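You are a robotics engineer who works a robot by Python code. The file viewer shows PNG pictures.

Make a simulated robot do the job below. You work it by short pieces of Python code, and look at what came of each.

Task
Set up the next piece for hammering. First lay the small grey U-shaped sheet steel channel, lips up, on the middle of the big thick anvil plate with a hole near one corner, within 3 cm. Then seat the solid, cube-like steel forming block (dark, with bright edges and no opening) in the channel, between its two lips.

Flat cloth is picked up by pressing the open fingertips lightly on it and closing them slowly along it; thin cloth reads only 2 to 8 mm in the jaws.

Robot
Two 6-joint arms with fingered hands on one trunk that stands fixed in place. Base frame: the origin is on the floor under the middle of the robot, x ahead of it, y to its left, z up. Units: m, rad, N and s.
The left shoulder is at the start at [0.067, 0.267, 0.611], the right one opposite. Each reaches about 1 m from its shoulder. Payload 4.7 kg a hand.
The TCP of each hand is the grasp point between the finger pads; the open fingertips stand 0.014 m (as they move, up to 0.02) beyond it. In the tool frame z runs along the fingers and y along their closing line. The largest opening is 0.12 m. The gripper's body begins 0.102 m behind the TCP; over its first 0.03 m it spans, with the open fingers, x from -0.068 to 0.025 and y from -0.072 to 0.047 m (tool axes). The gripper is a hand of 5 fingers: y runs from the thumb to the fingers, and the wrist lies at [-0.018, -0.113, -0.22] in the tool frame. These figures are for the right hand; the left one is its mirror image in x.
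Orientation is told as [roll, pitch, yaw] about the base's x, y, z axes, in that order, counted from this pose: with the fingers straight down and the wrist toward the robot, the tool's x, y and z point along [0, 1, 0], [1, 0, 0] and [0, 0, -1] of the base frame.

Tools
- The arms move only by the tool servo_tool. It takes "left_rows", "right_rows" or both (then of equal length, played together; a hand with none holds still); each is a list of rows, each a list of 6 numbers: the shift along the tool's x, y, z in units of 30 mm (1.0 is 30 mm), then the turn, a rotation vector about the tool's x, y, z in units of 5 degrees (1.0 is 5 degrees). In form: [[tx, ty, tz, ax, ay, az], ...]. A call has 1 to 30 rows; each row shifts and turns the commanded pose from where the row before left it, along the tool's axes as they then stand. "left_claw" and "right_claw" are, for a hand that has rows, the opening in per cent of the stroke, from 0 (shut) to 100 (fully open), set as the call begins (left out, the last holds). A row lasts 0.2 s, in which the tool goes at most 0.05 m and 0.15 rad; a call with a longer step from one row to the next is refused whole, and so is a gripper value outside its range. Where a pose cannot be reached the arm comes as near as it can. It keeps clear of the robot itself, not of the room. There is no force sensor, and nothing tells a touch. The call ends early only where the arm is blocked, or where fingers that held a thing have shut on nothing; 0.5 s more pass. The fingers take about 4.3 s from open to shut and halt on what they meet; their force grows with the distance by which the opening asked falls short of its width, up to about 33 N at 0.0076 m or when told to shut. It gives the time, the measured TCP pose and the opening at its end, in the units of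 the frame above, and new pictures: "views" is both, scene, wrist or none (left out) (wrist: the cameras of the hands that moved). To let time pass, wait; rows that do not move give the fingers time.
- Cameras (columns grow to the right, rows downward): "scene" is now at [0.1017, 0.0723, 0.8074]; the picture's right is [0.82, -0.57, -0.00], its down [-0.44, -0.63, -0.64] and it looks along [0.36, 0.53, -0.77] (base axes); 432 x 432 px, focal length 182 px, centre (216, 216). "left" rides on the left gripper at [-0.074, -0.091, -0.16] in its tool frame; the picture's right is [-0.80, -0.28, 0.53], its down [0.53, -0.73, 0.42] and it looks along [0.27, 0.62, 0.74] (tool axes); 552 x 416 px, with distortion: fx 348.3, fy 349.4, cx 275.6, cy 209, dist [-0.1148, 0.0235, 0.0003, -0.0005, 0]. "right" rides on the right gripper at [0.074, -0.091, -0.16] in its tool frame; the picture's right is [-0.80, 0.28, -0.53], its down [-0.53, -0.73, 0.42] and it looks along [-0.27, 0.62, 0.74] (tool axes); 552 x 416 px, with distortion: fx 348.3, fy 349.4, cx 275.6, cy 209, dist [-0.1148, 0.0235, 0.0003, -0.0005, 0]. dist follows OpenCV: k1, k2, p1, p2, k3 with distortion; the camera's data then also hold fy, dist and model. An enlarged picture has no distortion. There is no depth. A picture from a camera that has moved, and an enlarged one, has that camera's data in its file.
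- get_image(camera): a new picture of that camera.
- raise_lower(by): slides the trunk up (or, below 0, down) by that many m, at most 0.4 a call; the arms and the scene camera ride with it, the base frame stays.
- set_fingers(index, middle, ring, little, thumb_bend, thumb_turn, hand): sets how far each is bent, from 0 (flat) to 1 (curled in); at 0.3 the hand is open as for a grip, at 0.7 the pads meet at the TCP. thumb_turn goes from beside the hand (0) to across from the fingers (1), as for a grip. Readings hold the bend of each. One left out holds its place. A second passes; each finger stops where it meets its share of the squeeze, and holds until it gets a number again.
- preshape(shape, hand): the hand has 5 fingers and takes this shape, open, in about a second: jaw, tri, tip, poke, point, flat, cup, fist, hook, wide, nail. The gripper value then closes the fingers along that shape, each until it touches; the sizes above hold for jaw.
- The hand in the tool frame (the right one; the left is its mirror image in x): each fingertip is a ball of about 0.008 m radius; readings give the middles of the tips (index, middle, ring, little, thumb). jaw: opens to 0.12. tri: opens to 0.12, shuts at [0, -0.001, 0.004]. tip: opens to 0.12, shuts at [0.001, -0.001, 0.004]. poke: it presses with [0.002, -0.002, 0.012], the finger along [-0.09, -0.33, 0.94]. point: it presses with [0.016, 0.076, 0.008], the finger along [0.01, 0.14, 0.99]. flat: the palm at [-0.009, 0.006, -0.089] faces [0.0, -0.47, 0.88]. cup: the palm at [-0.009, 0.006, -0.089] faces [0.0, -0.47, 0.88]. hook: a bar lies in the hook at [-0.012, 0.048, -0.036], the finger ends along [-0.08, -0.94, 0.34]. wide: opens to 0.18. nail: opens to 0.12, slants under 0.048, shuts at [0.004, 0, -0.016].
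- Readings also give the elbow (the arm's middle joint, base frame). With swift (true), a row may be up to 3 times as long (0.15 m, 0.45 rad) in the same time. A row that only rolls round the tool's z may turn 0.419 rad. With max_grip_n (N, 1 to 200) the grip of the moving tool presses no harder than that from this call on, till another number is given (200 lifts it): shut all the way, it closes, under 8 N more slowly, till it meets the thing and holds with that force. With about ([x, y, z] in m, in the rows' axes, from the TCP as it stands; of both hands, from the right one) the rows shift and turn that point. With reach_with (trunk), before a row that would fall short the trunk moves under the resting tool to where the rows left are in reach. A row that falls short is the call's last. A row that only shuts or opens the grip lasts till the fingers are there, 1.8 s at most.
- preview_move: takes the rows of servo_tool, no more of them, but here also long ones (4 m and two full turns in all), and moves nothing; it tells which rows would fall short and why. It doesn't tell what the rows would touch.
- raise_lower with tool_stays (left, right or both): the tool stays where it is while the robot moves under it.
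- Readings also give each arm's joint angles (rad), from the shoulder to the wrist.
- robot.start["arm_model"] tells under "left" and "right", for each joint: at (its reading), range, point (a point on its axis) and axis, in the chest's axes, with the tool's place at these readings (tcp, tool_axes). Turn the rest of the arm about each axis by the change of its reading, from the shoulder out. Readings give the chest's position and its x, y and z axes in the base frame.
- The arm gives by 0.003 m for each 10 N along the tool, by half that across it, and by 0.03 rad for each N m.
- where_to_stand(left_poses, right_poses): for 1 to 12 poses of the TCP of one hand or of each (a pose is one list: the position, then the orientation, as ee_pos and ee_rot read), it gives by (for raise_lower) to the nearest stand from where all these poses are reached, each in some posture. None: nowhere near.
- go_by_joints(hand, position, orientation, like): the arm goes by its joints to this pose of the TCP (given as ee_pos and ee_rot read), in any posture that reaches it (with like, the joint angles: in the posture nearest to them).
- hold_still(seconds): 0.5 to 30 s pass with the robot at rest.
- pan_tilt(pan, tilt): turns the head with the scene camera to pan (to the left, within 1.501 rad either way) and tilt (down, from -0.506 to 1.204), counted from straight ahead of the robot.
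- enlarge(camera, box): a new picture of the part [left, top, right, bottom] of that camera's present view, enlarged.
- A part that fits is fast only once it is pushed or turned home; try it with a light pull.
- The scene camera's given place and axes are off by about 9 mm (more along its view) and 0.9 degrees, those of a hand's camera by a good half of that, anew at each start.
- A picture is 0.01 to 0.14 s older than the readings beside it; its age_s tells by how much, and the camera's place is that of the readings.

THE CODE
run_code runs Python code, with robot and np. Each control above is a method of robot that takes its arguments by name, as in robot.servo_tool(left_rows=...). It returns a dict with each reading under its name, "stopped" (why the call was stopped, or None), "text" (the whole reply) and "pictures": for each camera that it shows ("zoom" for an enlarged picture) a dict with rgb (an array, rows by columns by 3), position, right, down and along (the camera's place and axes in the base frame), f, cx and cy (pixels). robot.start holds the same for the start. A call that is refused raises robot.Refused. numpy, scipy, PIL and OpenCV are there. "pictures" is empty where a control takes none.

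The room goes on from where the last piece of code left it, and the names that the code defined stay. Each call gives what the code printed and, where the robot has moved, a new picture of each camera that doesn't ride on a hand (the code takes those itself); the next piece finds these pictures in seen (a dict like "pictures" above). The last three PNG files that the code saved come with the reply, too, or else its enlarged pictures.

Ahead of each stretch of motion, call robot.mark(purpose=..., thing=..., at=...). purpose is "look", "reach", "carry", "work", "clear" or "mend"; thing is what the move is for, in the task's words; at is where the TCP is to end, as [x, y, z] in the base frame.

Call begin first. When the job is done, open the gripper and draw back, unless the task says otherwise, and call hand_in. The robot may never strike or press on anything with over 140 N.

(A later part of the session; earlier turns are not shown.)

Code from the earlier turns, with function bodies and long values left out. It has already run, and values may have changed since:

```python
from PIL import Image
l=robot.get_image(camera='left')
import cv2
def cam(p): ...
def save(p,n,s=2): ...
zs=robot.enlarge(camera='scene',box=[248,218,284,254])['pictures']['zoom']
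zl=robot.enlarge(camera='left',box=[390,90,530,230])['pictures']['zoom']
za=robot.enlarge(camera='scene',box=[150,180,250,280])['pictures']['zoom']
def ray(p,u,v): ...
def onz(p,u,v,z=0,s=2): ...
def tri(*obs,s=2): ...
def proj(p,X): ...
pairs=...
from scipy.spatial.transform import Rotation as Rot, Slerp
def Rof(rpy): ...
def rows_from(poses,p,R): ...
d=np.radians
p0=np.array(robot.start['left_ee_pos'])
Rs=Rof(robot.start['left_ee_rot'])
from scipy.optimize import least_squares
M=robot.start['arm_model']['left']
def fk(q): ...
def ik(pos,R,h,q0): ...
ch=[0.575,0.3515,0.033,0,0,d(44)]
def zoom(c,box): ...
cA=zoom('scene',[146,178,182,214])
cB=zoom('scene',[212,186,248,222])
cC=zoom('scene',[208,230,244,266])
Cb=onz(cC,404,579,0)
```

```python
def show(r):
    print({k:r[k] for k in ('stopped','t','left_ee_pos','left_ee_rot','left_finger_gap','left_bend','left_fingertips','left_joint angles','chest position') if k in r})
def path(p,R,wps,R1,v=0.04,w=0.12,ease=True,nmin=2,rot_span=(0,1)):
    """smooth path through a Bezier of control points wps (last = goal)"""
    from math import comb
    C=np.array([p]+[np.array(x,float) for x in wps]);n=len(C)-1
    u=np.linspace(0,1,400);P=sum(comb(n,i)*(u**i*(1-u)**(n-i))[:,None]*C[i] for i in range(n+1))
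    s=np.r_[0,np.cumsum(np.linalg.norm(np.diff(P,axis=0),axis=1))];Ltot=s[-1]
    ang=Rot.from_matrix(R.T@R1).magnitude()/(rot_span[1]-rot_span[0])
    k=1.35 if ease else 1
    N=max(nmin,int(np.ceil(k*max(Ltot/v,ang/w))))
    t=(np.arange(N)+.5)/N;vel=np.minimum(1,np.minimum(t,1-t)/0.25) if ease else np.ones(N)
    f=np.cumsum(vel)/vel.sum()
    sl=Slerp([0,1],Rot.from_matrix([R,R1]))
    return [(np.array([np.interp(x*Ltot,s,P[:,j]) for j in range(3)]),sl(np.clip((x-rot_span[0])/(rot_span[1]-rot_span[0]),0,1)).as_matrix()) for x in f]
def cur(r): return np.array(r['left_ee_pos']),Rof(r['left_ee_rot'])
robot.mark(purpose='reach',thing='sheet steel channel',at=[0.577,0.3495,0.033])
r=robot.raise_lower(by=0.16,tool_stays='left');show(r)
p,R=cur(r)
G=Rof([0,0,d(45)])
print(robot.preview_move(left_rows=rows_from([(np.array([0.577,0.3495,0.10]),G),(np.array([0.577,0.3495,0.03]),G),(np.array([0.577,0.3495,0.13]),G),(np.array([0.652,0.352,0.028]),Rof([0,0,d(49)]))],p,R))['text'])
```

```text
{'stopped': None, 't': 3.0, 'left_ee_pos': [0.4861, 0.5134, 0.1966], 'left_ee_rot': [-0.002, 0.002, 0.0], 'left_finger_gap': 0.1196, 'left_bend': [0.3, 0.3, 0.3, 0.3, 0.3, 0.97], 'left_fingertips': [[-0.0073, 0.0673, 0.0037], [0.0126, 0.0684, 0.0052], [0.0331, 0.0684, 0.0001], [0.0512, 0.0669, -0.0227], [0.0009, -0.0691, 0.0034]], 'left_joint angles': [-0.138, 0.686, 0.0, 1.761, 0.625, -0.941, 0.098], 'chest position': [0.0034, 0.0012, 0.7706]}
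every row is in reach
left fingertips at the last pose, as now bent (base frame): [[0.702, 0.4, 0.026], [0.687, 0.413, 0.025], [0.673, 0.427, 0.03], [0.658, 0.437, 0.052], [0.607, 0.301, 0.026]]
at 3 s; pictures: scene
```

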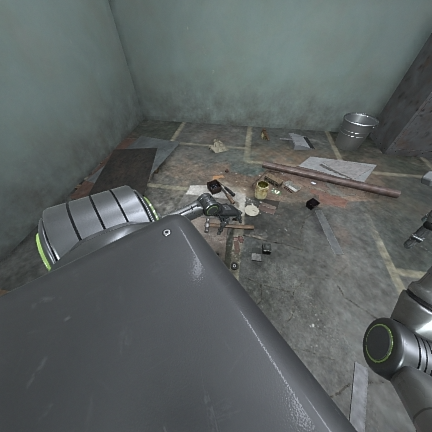

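```python
S1=seen['scene']
zs1=zoom('scene',[243,234,279,270])
r=robot.preshape(shape='tri',hand='left');show(r)
p,R=cur(r)
ps=path(p,R,[[0.575,0.3515,0.17],[0.577,0.3495,0.095]],G)
r=robot.servo_tool(left_rows=rows_from(ps,p,R),left_claw=100,views='wrist');show(r)
cmd=ps[-1]
L1=r['pictures']['left'];r1=r
save(L1,'a.png');save(zs1,'c.png')
c=proj(L1,[0.595,0.3515,0.02]);print(c)
zl1=zoom('left',[max(0,c[0]-120),max(0,min(416,c[1]+120)-240),min(552,c[0]+120),min(416,c[1]+120)]);save(zl1,'b.png')
```

```text
{'stopped': None, 't': 3.9, 'left_ee_pos': [0.486, 0.5134, 0.197], 'left_ee_rot': [-0.002, 0.002, 0.0], 'left_finger_gap': 0.1185, 'left_bend': [0.31, 0.3, 0.92, 0.93, 0.31, 0.97], 'left_fingertips': [[-0.0105, 0.0669, 0.004], [0.0105, 0.0683, 0.0046], [0.0296, -0.0084, -0.0602], [0.0437, -0.0116, -0.0673], [0.0, -0.0688, 0.0019]], 'left_joint angles': [-0.138, 0.688, 0.0, 1.761, 0.623, -0.941, 0.099], 'chest position': [0.0034, 0.0012, 0.7706]}
{'stopped': None, 't': 6.3, 'left_ee_pos': [0.5771, 0.3508, 0.0944], 'left_ee_rot': [-0.003, -0.005, 0.783], 'left_finger_gap': 0.1185, 'left_bend': [0.31, 0.3, 0.95, 0.96, 0.31, 0.97], 'left_fingertips': [[-0.0105, 0.0669, 0.004], [0.0105, 0.0683, 0.0046], [0.0291, -0.0091, -0.0663], [0.0426, -0.0103, -0.0731], [0.0, -0.0688, 0.0019]], 'left_joint angles': [0.124, 0.061, 0.0, 1.445, -0.445, -1.131, 0.93], 'chest position': [0.0036, 0.0025, 0.7705]}
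[336.423  285.6364]
at 6 s; pictures: scene, a.png, c.png, b.png
```

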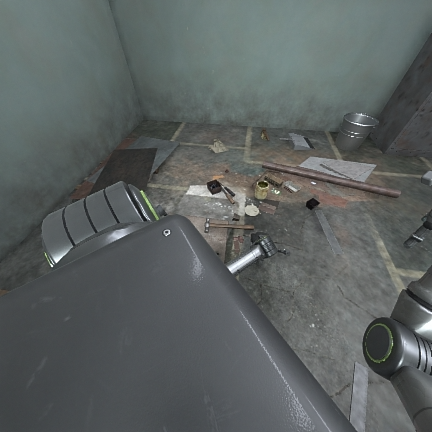

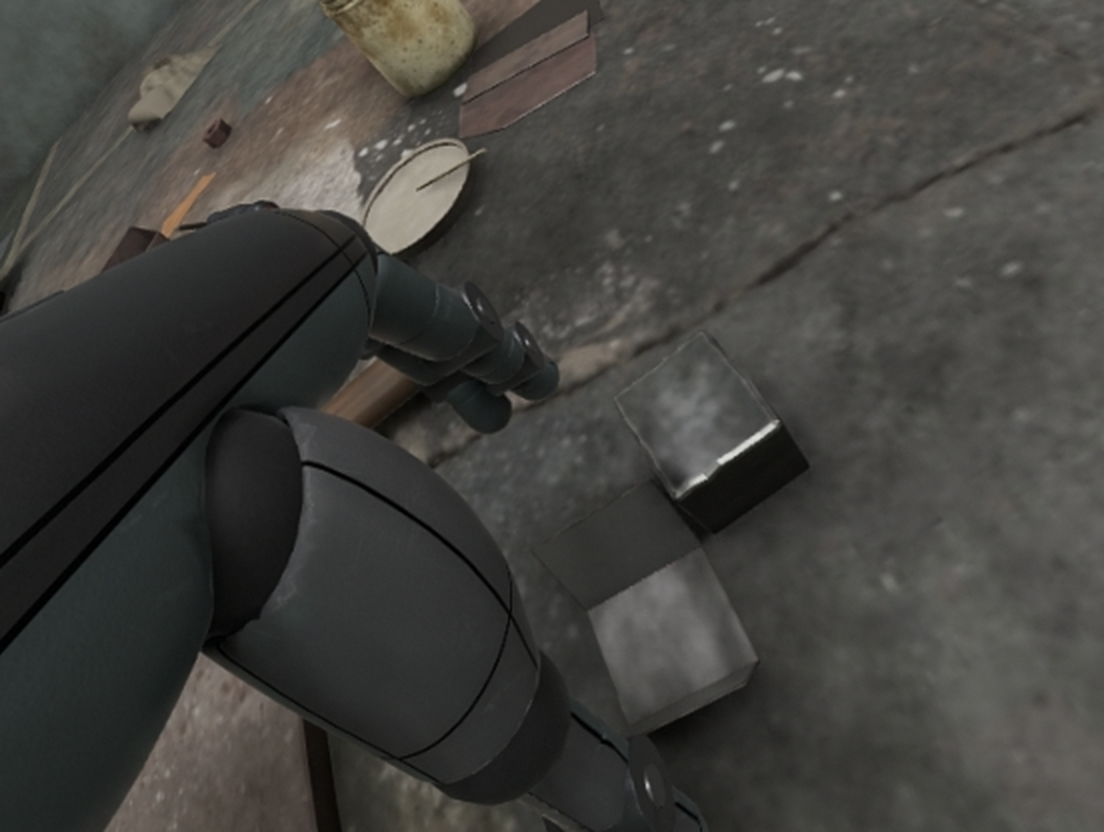

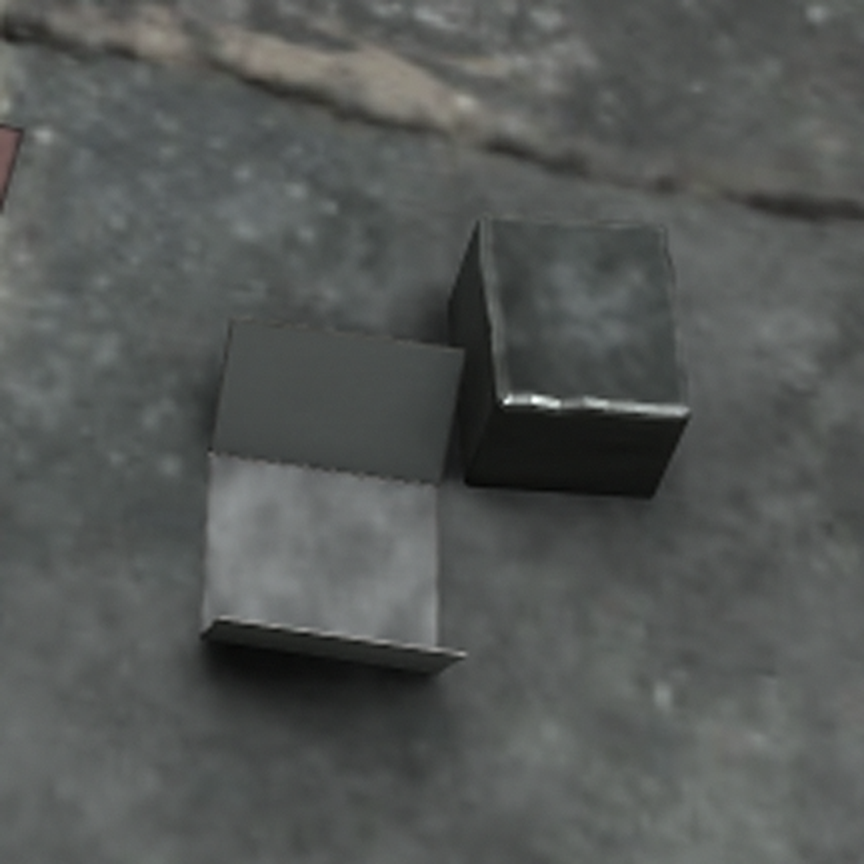

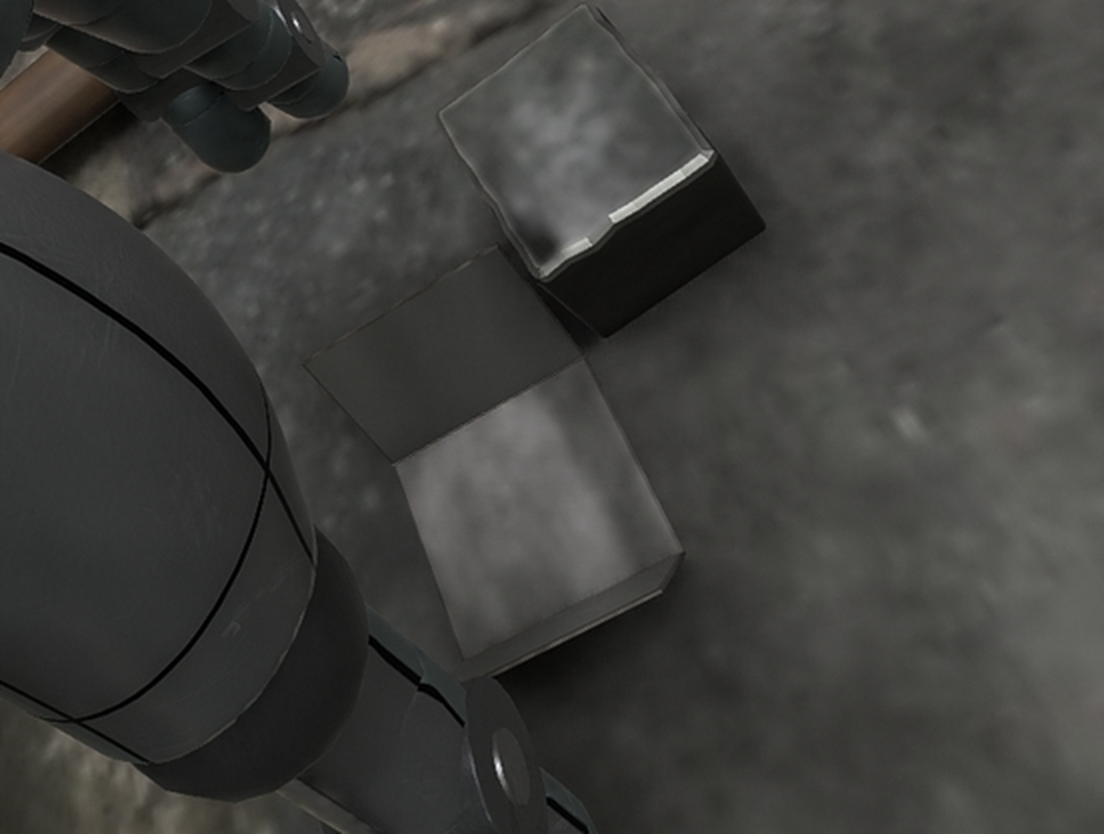

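```python
OBS=[]
for k,(a,b) in pairs.items():
    OBS+= [(k,'s',zs,*a),(k,'l',zl,*b)]
for k,a in {'farlip_L':(231,320),'farlip_R':(464,349),'farbase_L':(210,453),'farbase_R':(438,483),'nearlip_L':(217,619),'nearlip_R':(466,654),'nearbase_L':(202,636),'nearbase_R':(438,672),
 'blk_farL':(481,217),'blk_farR':(663,225),'blk_nearL':(500,403),'blk_nearR':(691,412),'blk_b_nearL':(465,484),'blk_b_nearR':(652,497)}.items(): OBS.append((k,'s',zs1,*a))
OBS+=[('blk_b_nearR','s',zs,694,522),('blk_b_nearR','l',zl,521,212),('blk_b_farL','l',zl,218,414),('blk_b_farL','s',zs,459,316)]
for k,a in {'farlip_L':(303,364),'farlip_R':(497,243),'farbase_L':(395,464),'farbase_R':(584,357),'nearlip_R':(662,595),'nearbase_L':(464,660),'nearbase_R':(684,552),
 'blk_farL':(438,113),'blk_farR':(587,2),'blk_nearL':(541,281),'blk_nearR':(717,154),'blk_b_nearL':(606,337),'blk_b_nearR':(766,228)}.items(): OBS.append((k,'l',zl1,*a))
OBS+=[('pot_b1','s',None,0,0)][:0]
p,R=cur(r1)
FIX={'mid':p+R@np.array(r1['left_fingertips'][1]),'idx':p+R@np.array(r1['left_fingertips'][0])}
print('tips proj',proj(zl1,FIX['mid'])*2,proj(zl1,FIX['idx'])*2, 2*zl1['f']*0.008/np.linalg.norm(FIX['mid']-zl1['position']))
OBS+=[('mid','l',zl1,232,135),('idx','l',zl1,312,82)]
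ZK={k:0.0005 for k in('farbase_L','farbase_R','nearbase_L','nearbase_R','blk_b_nearL','blk_b_nearR','blk_b_farL')}
def corr(p,e):
    B=np.array([p['right'],p['down'],p['along']]).T
    B2=B@Rot.from_rotvec(e[3:]).as_matrix();q=dict(p);q['position']=p['position']+B@e[:3];q['right'],q['down'],q['along']=B2.T;return q
def bundle():
    names=sorted({o[0] for o in OBS}-set(FIX))
    X0=[]
    for n in names:
        ob=[o[2:] for o in OBS if o[0]==n]
        X0.append(tri(*ob)[0] if len(ob)>1 else onz(*ob[0],ZK.get(n,0.015)))
    def res(x):
        E={'s':x[:6],'l':x[6:12]};P=dict(zip(names,x[12:].reshape(-1,3)));P.update(FIX);out=[]
        for n,c,pp,u,v in OBS:
            q=corr(pp,E[c]);dist=np.linalg.norm(P[n]-q['position'])
            out+=list((proj(q,P[n])-np.array([u,v])/2)/pp['f']*dist/(0.001 if c=='s' else 0.0007))
        out+=[(P[n][2]-z)/0.0007 for n,z in ZK.items()]
        out+=list(x[:3]/0.007)+list(x[3:6]/0.011)+list(x[6:9]/0.004)+list(x[9:12]/0.006)
        return np.array(out)
    s=least_squares(res,np.r_[np.zeros(12),np.ravel(X0)],x_scale=0.01,loss='soft_l1')
    return {'s':s.x[:6],'l':s.x[6:12]},dict(zip(names,s.x[12:].reshape(-1,3))),s
E,P,s=bundle();print(E,np.sqrt(np.mean(s.fun**2)))
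for k,v in P.items():print(k,v)
ang=lambda v:np.degrees(np.arctan2(v[1],v[0]))
print('base c',np.mean([P[k] for k in P if 'base' in k],0),'lip c',np.mean([P[k] for k in P if 'lip' in k],0))
for a,b in (('farbase_L','nearbase_L'),('farbase_R','nearbase_R'),('farlip_R','nearlip_R'),('farlip_L','farlip_R'),('nearlip_L','nearlip_R'),('blk_farL','blk_nearL'),('blk_farR','blk_nearR'),('blk_nearL','blk_nearR'),('blk_farL','blk_farR'),('blk_b_nearL','blk_b_nearR'),('blk_b_farL','blk_b_nearL')): print(a,b,np.linalg.norm(P[a]-P[b]).round(4),ang(P[a]-P[b]).round(1))
print('blk',np.mean([P[k] for k in('blk_farL','blk_farR','blk_nearL','blk_nearR')],0))
```

```text
tips proj [214.6958 137.1704] [292.9322  86.4029] 37.36600725943688
{'s': array([-0.0094, -0.0015,  0.0054,  0.0059,  0.0044,  0.0149]), 'l': array([-0.0049, -0.0019,  0.0003, -0.0116,  0.0093,  0.008 ])} 0.49845812219173335
blk_b_farL [0.6471 0.3907 0.0006]
blk_b_nearL [0.614  0.3512 0.0007]
blk_b_nearR [0.6486 0.3222 0.0007]
blk_farL [0.6477 0.3904 0.0424]
blk_farR [0.6812 0.3623 0.043 ]
blk_nearL [0.6137 0.3504 0.0423]
blk_nearR [0.6485 0.3223 0.0425]
farbase_L [0.5689 0.3945 0.0006]
farbase_R [0.6083 0.355  0.0008]
farlip_L [0.5823 0.408  0.0337]
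farlip_R [0.6223 0.3687 0.0336]
nearbase_L [0.5338 0.3595 0.0006]
nearbase_R [0.5735 0.32   0.0002]
nearlip_L [0.5242 0.3501 0.0363]
nearlip_R [0.5641 0.3104 0.0362]
base c [0.5711 0.3572 0.0006] lip c [0.5732 0.3593 0.035 ]
farbase_L nearbase_L 0.0496 44.9
farbase_R nearbase_R 0.0494 45.1
farlip_R nearlip_R 0.0825 45.0
farlip_L farlip_R 0.0561 135.5
nearlip_L nearlip_R 0.0563 135.1
blk_farL blk_nearL 0.0524 49.6
blk_farR blk_nearR 0.0517 50.7
blk_nearL blk_nearR 0.0448 141.0
blk_farL blk_farR 0.0437 140.0
blk_b_nearL blk_b_nearR 0.045 140.0
blk_b_farL blk_b_nearL 0.0515 50.1
blk [0.6478 0.3563 0.0426]
at 6 s; pictures: none, as the robot has not moved
```

```python
def go(wps,R1,claw=None,views='wrist',extra=0,frm=None,**kw):
    global cmd,r
    pk={k:kw.pop(k) for k in('v','w','ease','nmin','rot_span') if k in kw}
    p,R=frm or cmd
    ps=path(p,R,wps,R1,**pk);rows=rows_from(ps,p,R)+[[0]*6]*extra
    pv=robot.preview_move(left_rows=rows)['text']
    if 'every row is in reach' not in pv: raise Exception(pv)
    if claw is not None: kw['left_claw']=claw
    r=robot.servo_tool(left_rows=rows,views=views,**kw);cmd=ps[-1];show(r);return r
robot.mark(purpose='reach',thing='sheet steel channel',at=[0.5725,0.359,0.033])
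go([[0.5725,0.3585,0.075],[0.5725,0.3585,0.033]],G,claw=88,v=0.02)
save(r['pictures']['left'],'a.png')
```

```text
{'stopped': None, 't': 8.4, 'left_ee_pos': [0.573, 0.3607, 0.0338], 'left_ee_rot': [-0.003, -0.004, 0.783], 'left_finger_gap': 0.1072, 'left_bend': [0.35, 0.35, 0.95, 0.96, 0.34, 0.98], 'left_fingertips': [[-0.0101, 0.0616, 0.0057], [0.0107, 0.0614, 0.005], [0.0291, -0.0091, -0.0663], [0.0426, -0.0103, -0.0731], [0.0006, -0.062, 0.0045]], 'left_joint angles': [0.145, 0.073, 0.0, 1.227, -0.482, -0.956, 1.033], 'chest position': [0.0036, 0.0025, 0.7705]}
at 8 s; pictures: scene, a.png
```

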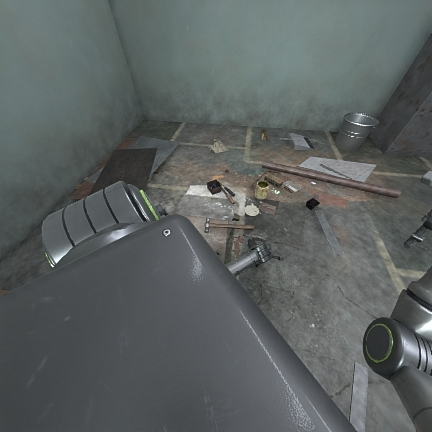

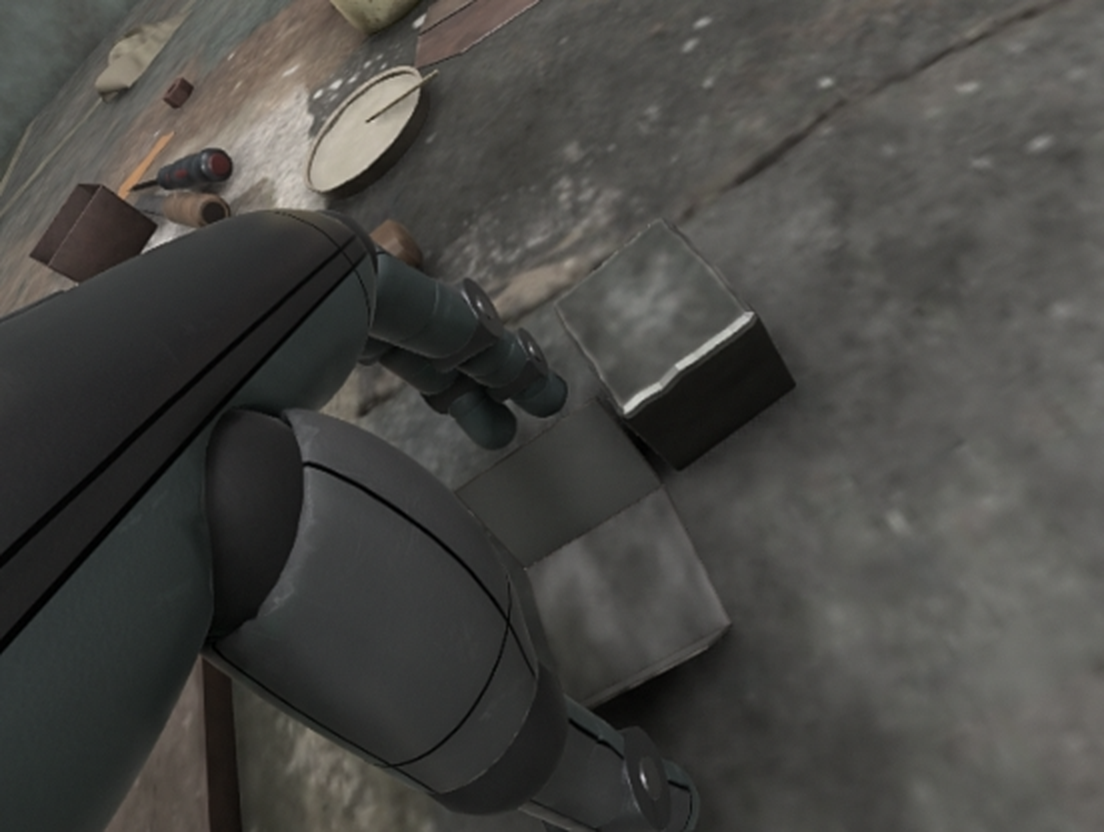

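```python
L2=r['pictures']['left'];r2=r
go([[0.5722,0.3575,0.028]],G,claw=0,max_grip_n=8,extra=5)
rg=r
save(r['pictures']['left'],'a.png')
def overlay(pic,pts,edges,name,c='l',s=2):
    im=cv2.resize(pic['rgb'],None,fx=s,fy=s,interpolation=cv2.INTER_CUBIC).copy();q=corr(pic,E[c])
    im=(255*(im/255.)**0.7).astype(np.uint8)
    for k,X in pts.items():
        u=proj(q,X)*s;cv2.circle(im,(int(round(u[0])),int(round(u[1]))),3,(255,0,0),-1)
    for a,b in edges:
        cv2.line(im,tuple(int(x) for x in proj(q,pts[a])*s),tuple(int(x) for x in proj(q,pts[b])*s),(0,255,0),1)
    Image.fromarray(im).save(name)
zg=zoom('left',[190,150,420,416])
overlay(zg,P,[],'b.png')
```

```text
{'stopped': None, 't': 10.4, 'left_ee_pos': [0.5736, 0.3598, 0.0292], 'left_ee_rot': [-0.003, -0.004, 0.783], 'left_finger_gap': 0.0703, 'left_bend': [0.46, 0.47, 0.97, 0.98, 0.47, 0.99], 'left_fingertips': [[-0.0096, 0.0441, 0.0057], [0.0097, 0.0427, 0.0035], [0.0293, -0.0089, -0.0691], [0.0433, -0.01, -0.0761], [-0.0002, -0.0435, 0.003]], 'left_joint angles': [0.15, 0.07, 0.0, 1.21, -0.492, -0.944, 1.045], 'chest position': [0.0036, 0.0025, 0.7705]}
at 10 s; pictures: scene, a.png, b.png
```

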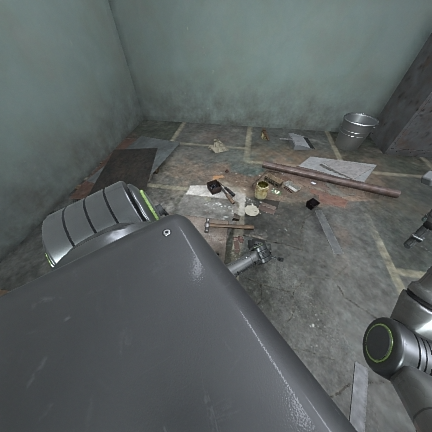

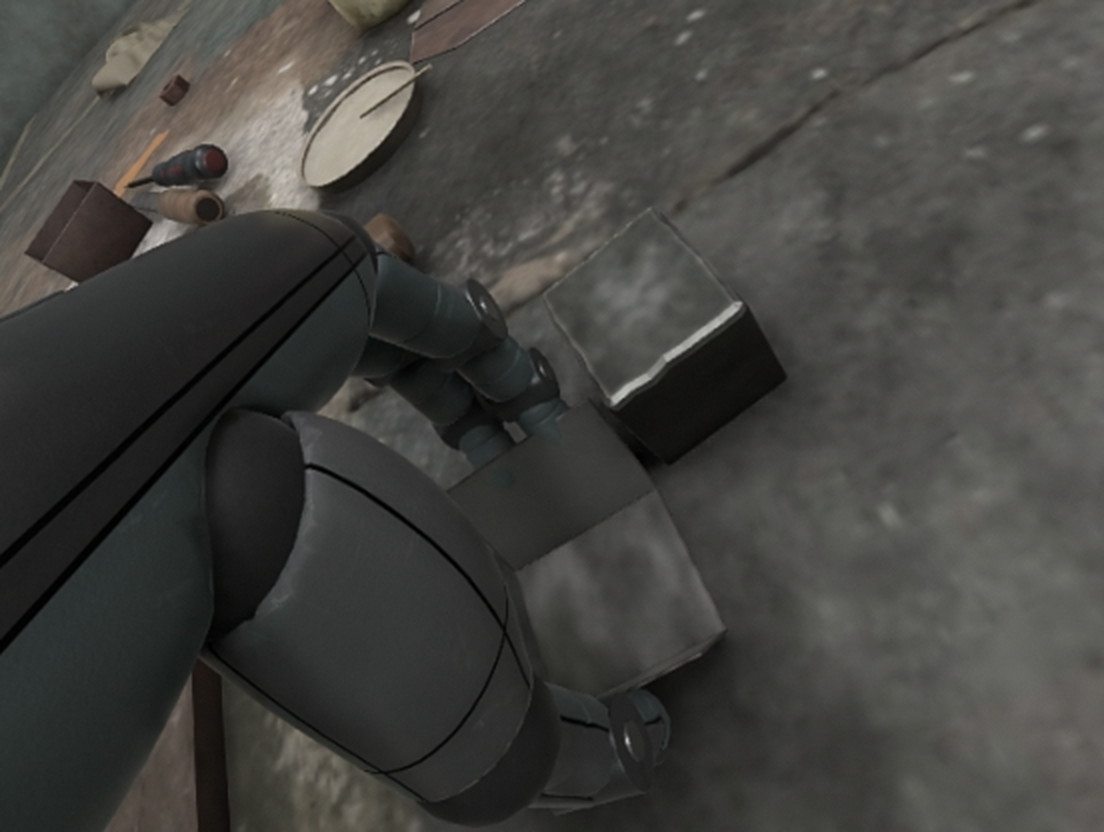

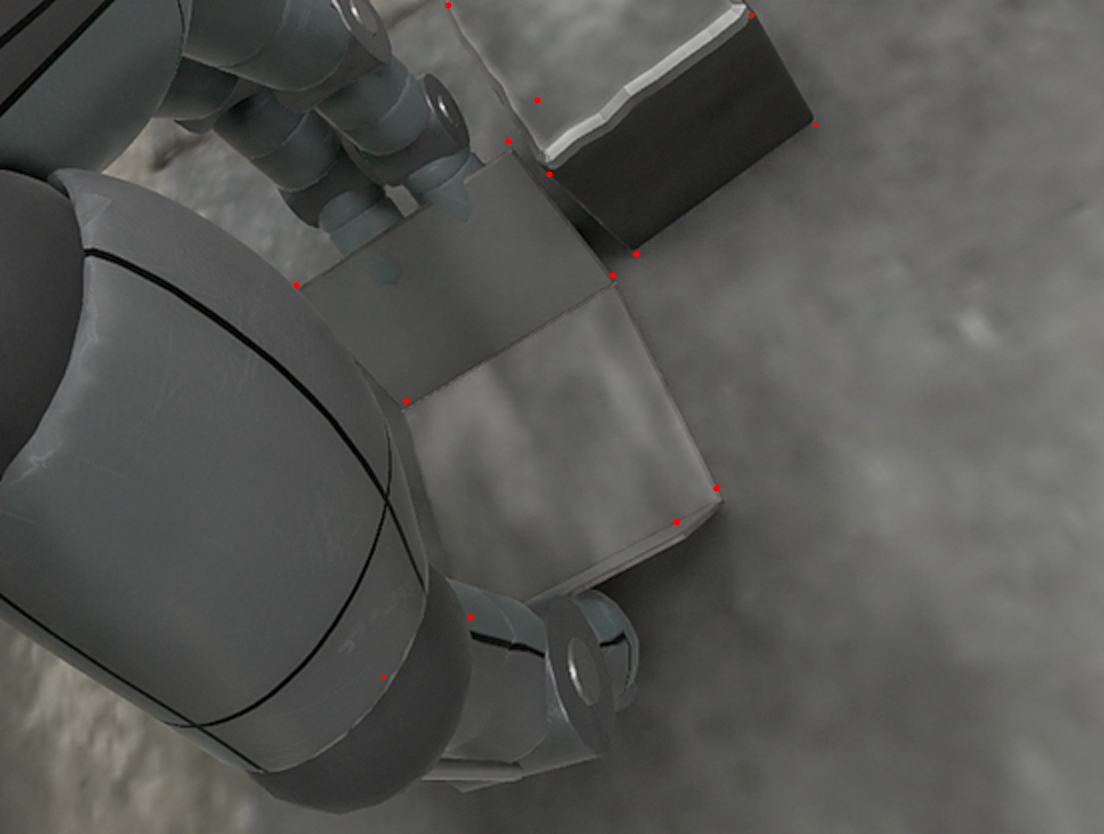

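```python
cs=lambda p:corr(p,E['s']);cl=lambda p:corr(p,E['l'])
t=0.015
A=onz(cs(cA),423,425,t);B=onz(cs(cB),435,437,t);C=onz(cs(cC),405,544,t);A2=onz(cs(cA),268,775,t);C2=onz(cs(cC),172,520,t)
print(A,B,C,onz(cs(cC),404,579,0),'mid',(A+C)/2,np.linalg.norm(A-B),np.linalg.norm(C-B),[ang(u-v).round(1) for u,v in((A,B),(C2,C),(B,C),(A,A2))])
print('hammer',[onz(cs(za),*q,0.032) for q in [(457,303),(498,305),(490,180),(457,240),(864,262)]])
for y in (0,20,45,90,110,135):
    q,e,el=ik(np.array([0.33,0.675,0.045]),Rof([0,0,d(y)]),0.16,r['left_joint angles']);print(y,q.round(2),round(e,4),el.round(3))
    print(robot.preview_move(left_rows=rows_from(path(*cmd,[[0.57,0.36,0.16],[0.33,0.675,0.16],[0.33,0.675,0.044]],Rof([0,0,d(y)])),*cmd))['text'].split('\n')[0])
zp1=zoom('scene',[160,190,260,290]);save(zp1,'a.png')
```

```text
[0.3072 0.9607 0.015 ] [0.6014 0.6563 0.015 ] [0.378  0.4144 0.015 ] [0.3784 0.4144 0.    ] mid [0.3426 0.6875 0.015 ] 0.42327720405234964 0.32929956197773697 [np.float64(134.0), np.float64(137.8), np.float64(47.3), np.float64(47.8)]
hammer [array([0.4145, 0.6669, 0.032 ]), array([0.4352, 0.6499, 0.032 ]), array([0.4941, 0.7483, 0.032 ]), array([0.4447, 0.7138, 0.032 ]), array([0.6525, 0.5393, 0.032 ])]
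0 [-0.27  0.74  0.    1.11  1.52 -0.48 -0.93] 0.0 [-0.008  0.554  0.459]
every row is in reach
20 [-0.31  0.7   0.    1.24  0.82 -0.39  0.  ] 0.0 [-0.028  0.539  0.451]
every row is in reach
45 [-0.31  0.64  0.    1.35  0.14 -0.61  0.93] 0.0 [-0.029  0.518  0.434]
every row is in reach
90 [-0.18  0.55  0.    1.34 -0.1  -1.18  1.65] 0.0 [0.024 0.49  0.405]
every row is in reach
110 [-0.09  0.54  0.    1.26 -0.07 -1.39  1.9 ] 0.0 [0.063 0.487 0.4  ]
every row is in reach
135 [ 0.03  0.56  0.    1.1   0.06 -1.58  2.21] 0.0 [0.116 0.491 0.406]
every row is in reach
at 10 s; pictures: scene, a.png
```

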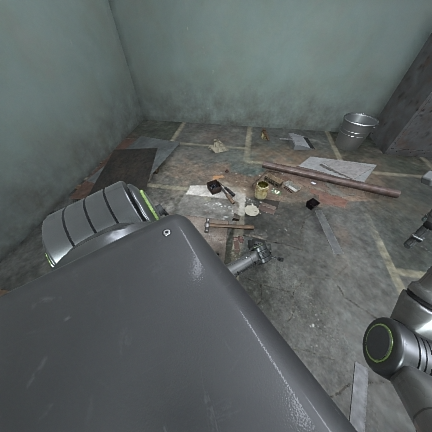

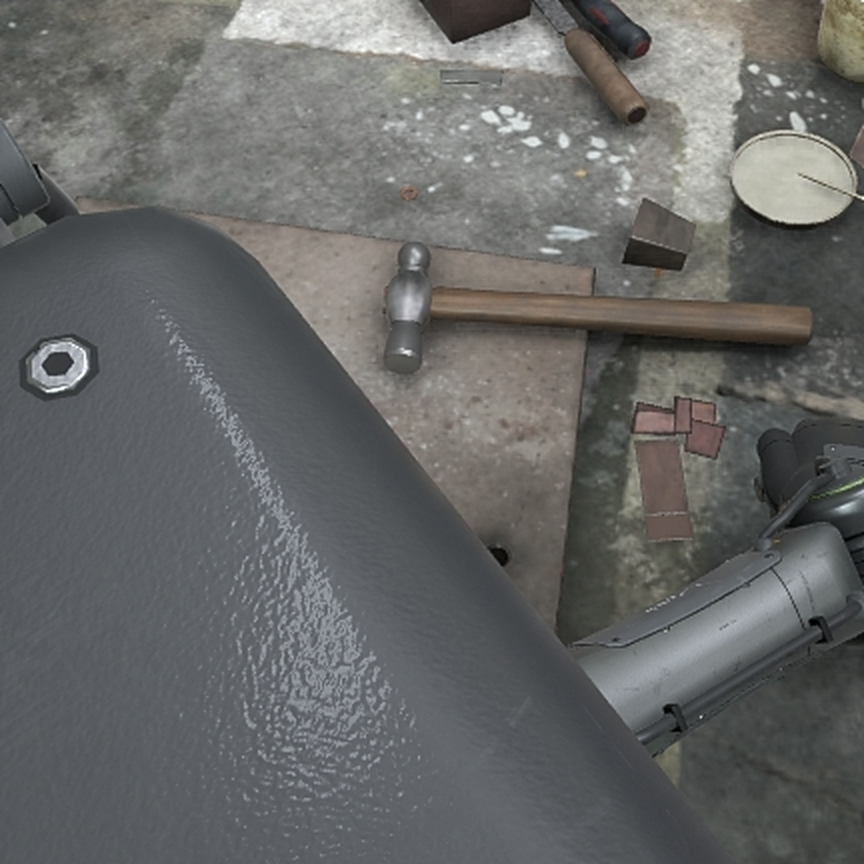

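```python
robot.mark(purpose='carry',thing='sheet steel channel',at=[0.338,0.682,0.044])
G2=Rof([0,0,d(137)])
go([[0.568,0.362,0.14],[0.565,0.366,0.17],[0.36,0.65,0.19],[0.338,0.682,0.095]],G2,rot_span=(0.14,0.95))
L3=r['pictures']['left'];r3=r
save(L3,'a.png')
zg3=zoom('left',[190,150,420,416]);save(zg3,'b.png')
```

```text
{'stopped': 'stopped in row 17 (left hand): the held thing left the tool; the commanded pose is now the measured one', 't': 14.2, 'left_ee_pos': [0.3884, 0.616, 0.1449], 'left_ee_rot': [-0.008, 0.003, 2.081], 'left_finger_gap': 0.041, 'left_bend': [0.56, 0.56, 0.95, 0.96, 0.57, 1.0], 'left_fingertips': [[-0.0108, 0.0298, 0.0048], [0.01, 0.0292, 0.0057], [0.0285, -0.0081, -0.0671], [0.0424, -0.0101, -0.0733], [-0.0005, -0.0286, 0.0027]], 'left_joint angles': [-0.005, 0.539, 0.0, 1.553, -0.044, -1.836, 2.0], 'chest position': [0.0034, 0.0036, 0.77]}
at 15 s; pictures: scene, a.png, b.png
```

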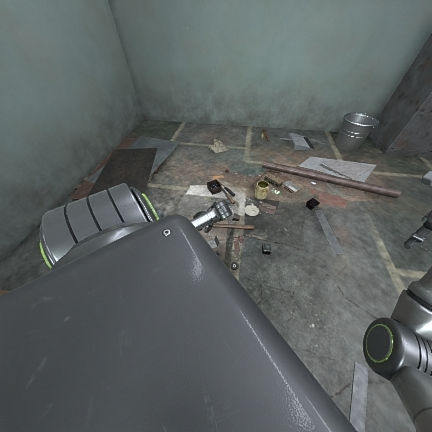

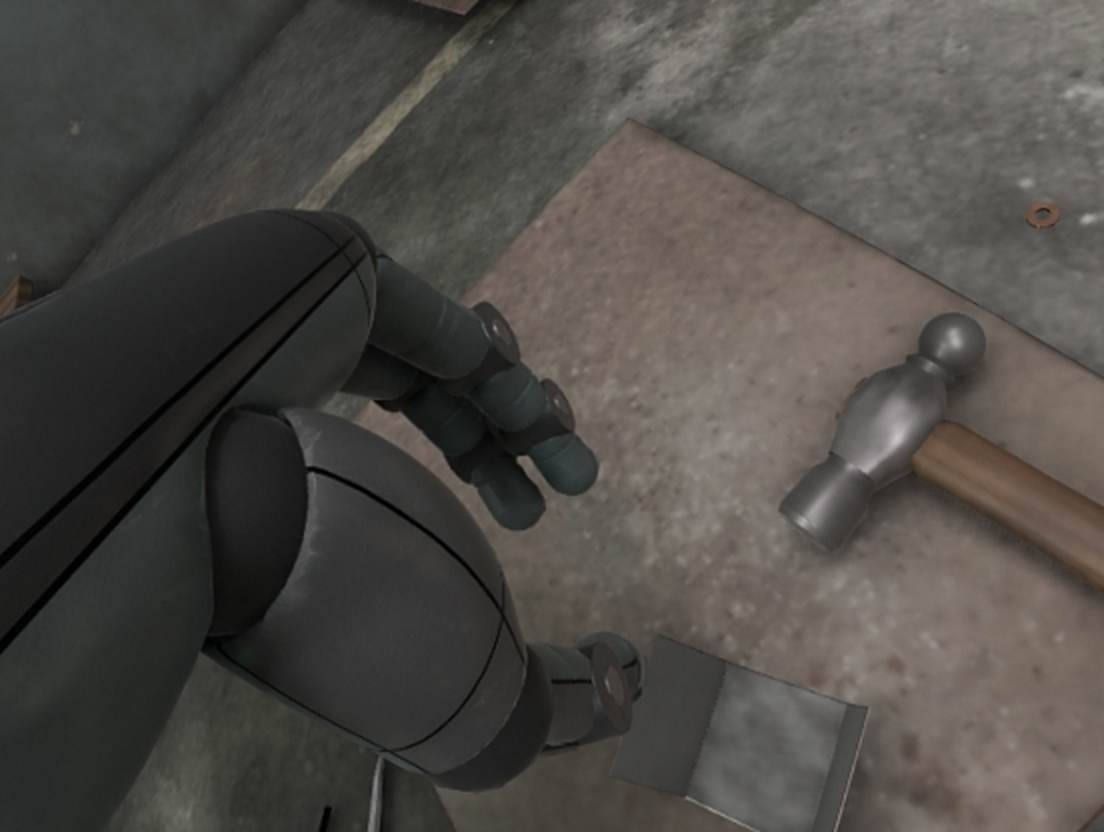

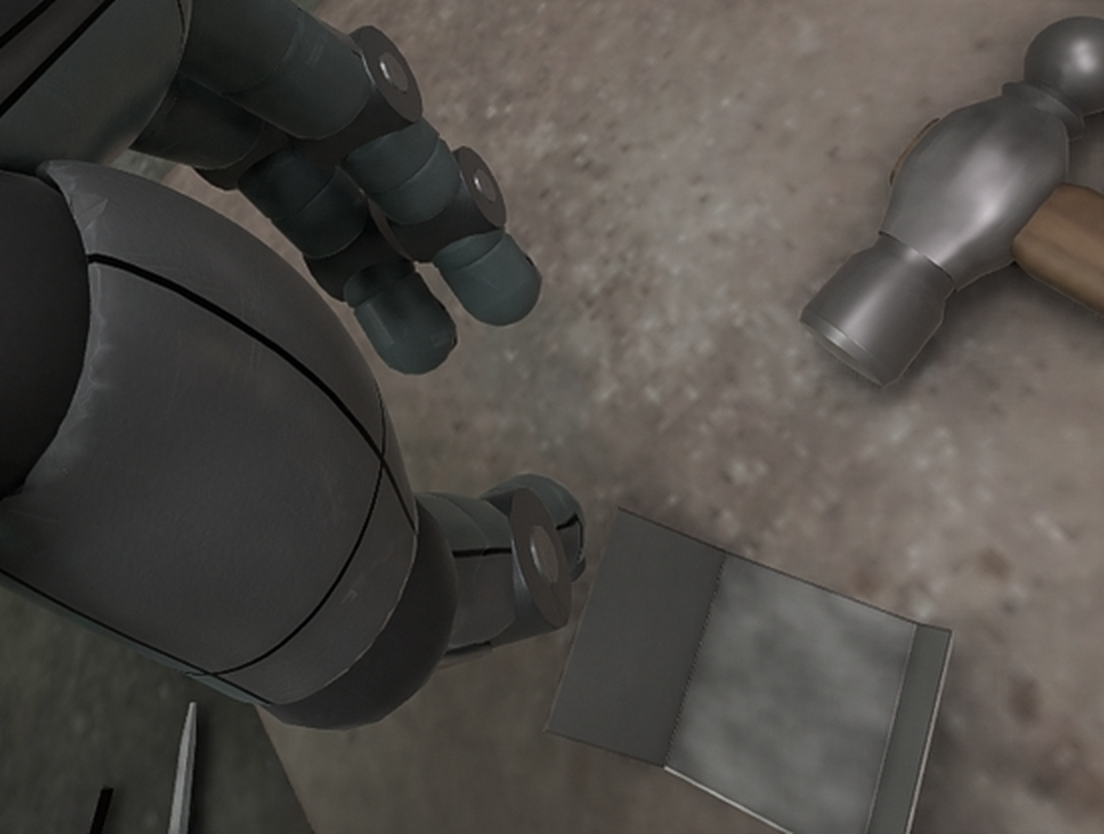

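```python
print(r['text'])
g=robot.get_image(camera='left');print({k:v for k,v in g.items() if k not in('pictures',)})
L4=g['pictures']['left'];print(cam(L3),cam(L4))
save(L4,'a.png')
z4=zoom('left',[290,296,450,416]);save(z4,'b.png')
zs4=zoom('scene',[190,190,290,290]);save(zs4,'c.png')
```

```text
t: 14.2
left_ee_pos: [0.3884, 0.616, 0.1449]
left_ee_rot: [-0.008, 0.003, 2.081]
left_finger_gap: 0.041
left_shape: tri
left_bend: [0.56, 0.56, 0.95, 0.96, 0.57, 1.0]
left_fingertips: [[-0.0108, 0.0298, 0.0048], [0.01, 0.0292, 0.0057], [0.0285, -0.0081, -0.0671], [0.0424, -0.0101, -0.0733], [-0.0005, -0.0286, 0.0027]]
left_joint angles: [-0.005, 0.539, 0.0, 1.553, -0.044, -1.836, 2.0]
left_elbow: [0.1002, 0.4851, 0.404]
right_ee_pos: [0.724, 0.0023, 0.5471]
right_ee_rot: [-0.002, 0.003, -0.001]
right_finger_gap: 0.1197
right_shape: jaw
right_bend: [0.3, 0.3, 0.3, 0.3, 0.3, 0.97]
right_fingertips: [[0.0069, 0.0684, 0.0045], [-0.0126, 0.0681, 0.0044], [-0.0335, 0.069, 0.0002], [-0.0514, 0.0673, -0.0219], [-0.0002, -0.0688, 0.0032]]
right_joint angles: [0.937, -0.26, 0.0, 1.599, -0.318, -1.857, 0.241]
right_elbow: [0.3989, -0.103, 0.5329]
left joints allow a turn about the tool's z of: [4.712, -0.524]
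trunk travel left (down, up): [-0.247, 0.693]
chest position: [0.0034, 0.0036, 0.77]
chest axes: [[1.0, -0.0001, -0.0042], [0.0001, 1.0, -0.0021], [0.0042, 0.0021, 1.0]]
head pan, tilt: [0.967, 0.869]
stopped in row 17 (left hand): the held thing left the tool; the commanded pose is now the measured one
{'stopped': None, 'text': 'taken', 'taken': ''}
{'position': array([0.4964, 0.5704, 0.3067]), 'right': array([ 0.8412,  0.1499, -0.5196]), 'down': array([-0.1029, -0.8989, -0.4259]), 'along': array([-0.5309,  0.4116, -0.7407]), 'f': 348.3, 'cx': 275.6, 'cy': 209.0, 'fy': 349.4, 'dist': array([-0.1148,  0.0235,  0.0003, -0.0005,  0.    ]), 'model': 'radial', 'age_s': 0.015} {'position': array([0.4956, 0.5715, 0.3065]), 'right': array([ 0.8419,  0.1475, -0.5191]), 'down': array([-0.106, -0.898, -0.427]), 'along': array([-0.5291,  0.4146, -0.7403]), 'f': 348.3, 'cx': 275.6, 'cy': 209.0, 'fy': 349.4, 'dist': array([-0.1148,  0.0235,  0.0003, -0.0005,  0.    ]), 'model': 'radial', 'age_s': 0.014}
at 15 s; pictures: a.png, b.png, c.png
```

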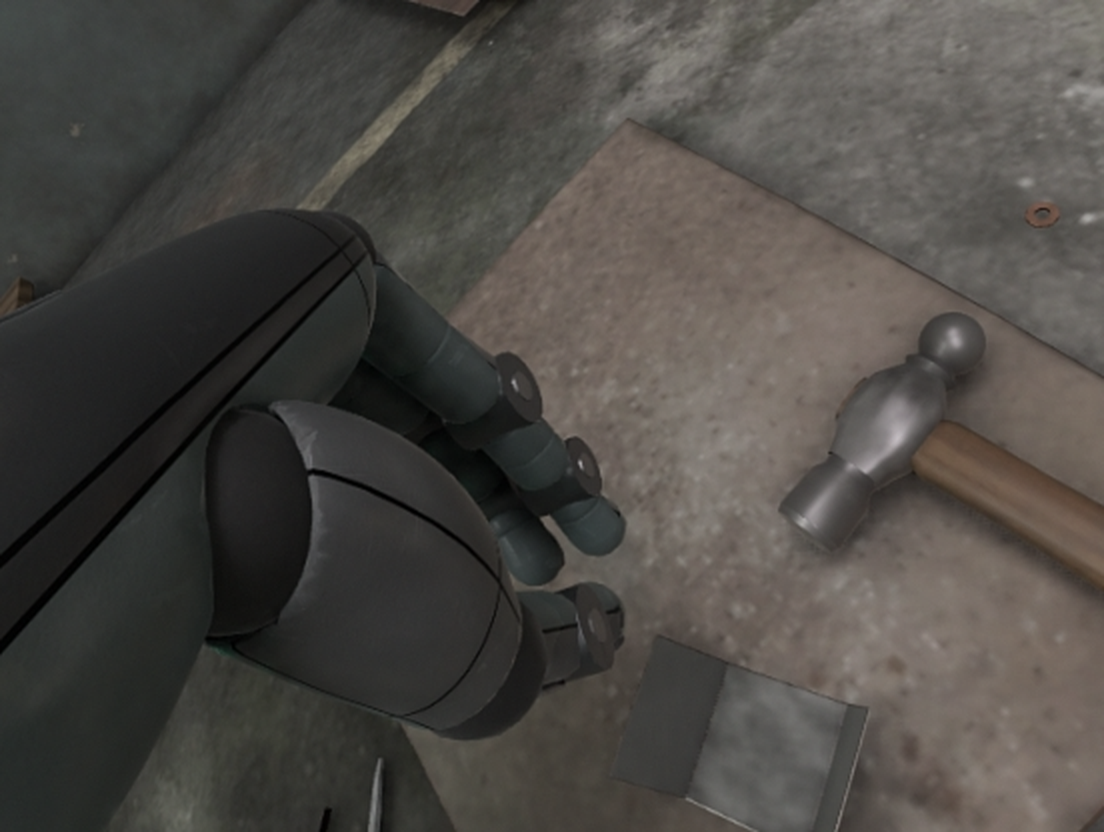

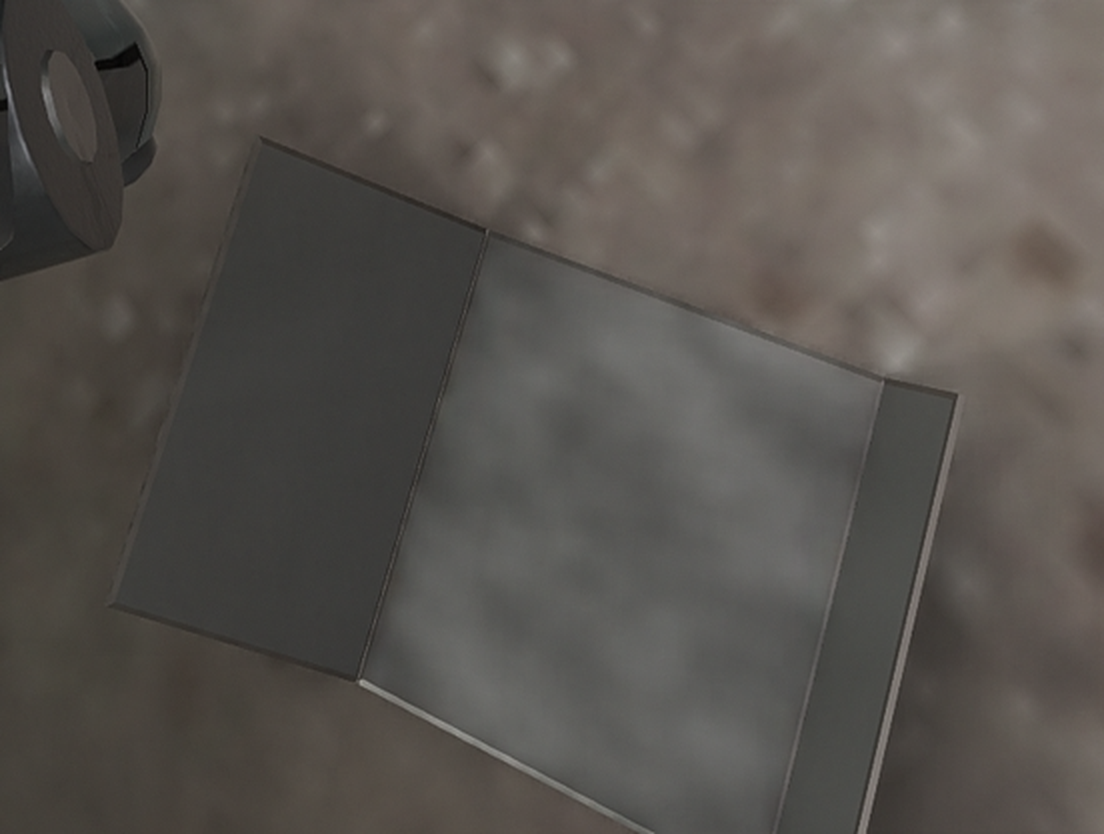

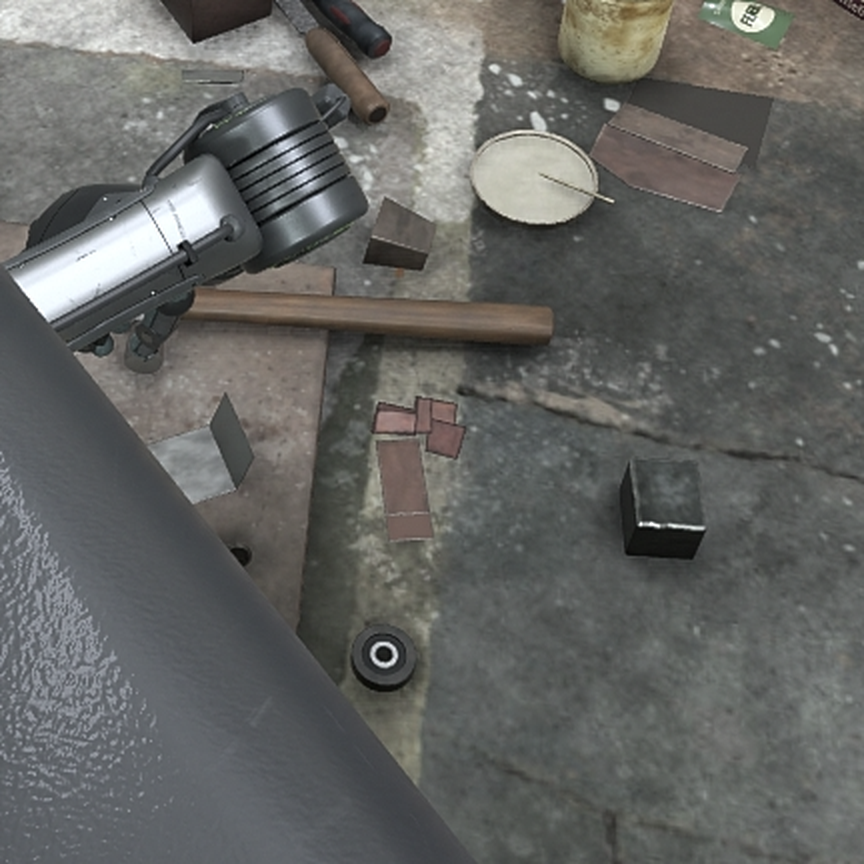

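```python
zA=zoom('left',[270,20,370,100]);save(zA,'a.png')
zs5=zoom('scene',[198,222,234,258]);save(zs5,'b.png')
q=cl(z4)
b1,b2,b3=[onz(q,*u,0.016) for u in((487,232),(884,380),(358,681))]
print(b1,b2,b3,np.linalg.norm(b1-b2),np.linalg.norm(b1-b3),ang(b1-b2),ang(b1-b3),'c',(b2+b3)/2)
for h in (0.033,0.036,0.038):
    l1,l3,l2=[onz(q,*u,0.0155+h) for u in((260,138),(110,604),(961,395))]
    print(h,l1-b1,l3-b3,l2-b2,np.linalg.norm(l1-l3),np.linalg.norm(l1-l2))
print(tri((q,961,395),(cs(zs4),226,393)),tri((q,884,380),(cs(zs4),209,427)))
q=cl(L4)
print('A',onz(q,630,119,.015),'AD',onz(q,457,305,.015),'AB',onz(q,1103,377,.015),'DC',onz(q,404,725,.015),onz(q,455,830,.015),'BC',onz(q,1103,815,.015))
```

```text
[0.3945 0.606  0.016 ] [0.4424 0.5931 0.016 ] [0.3799 0.5515 0.016 ] 0.049553849387525294 0.056390463971508605 164.92607241842632 74.94206066316337 c [0.4111 0.5723 0.016 ]
0.033 [-0.0186  0.0053  0.0325] [-0.0188  0.0052  0.0325] [ 0.0127 -0.0029  0.0325] 0.056539342589675155 0.08191283270327263
0.036 [-0.0172  0.0049  0.0355] [-0.0173  0.0054  0.0355] [ 0.0132 -0.0031  0.0355] 0.05588975093027452 0.08097172001103482
0.038 [-0.0164  0.0046  0.0375] [-0.0163  0.0055  0.0375] [ 0.0134 -0.0032  0.0375] 0.05545668982400745 0.08034431154954304
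(array([0.4534, 0.5918, 0.0454]), [np.float64(0.0018438906980712693), np.float64(0.0018438906980714695)]) (array([0.4401, 0.5949, 0.0097]), [np.float64(0.0017500829841460728), np.float64(0.0017500829841460143)])
A [0.3144 0.9558 0.015 ] AD [0.1933 0.8294 0.015 ] AB [0.5439 0.7193 0.015 ] DC [0.2222 0.5612 0.015 ] [0.2668 0.5188 0.015 ] BC [0.5232 0.5633 0.015 ]
at 15 s; pictures: a.png, b.png
```

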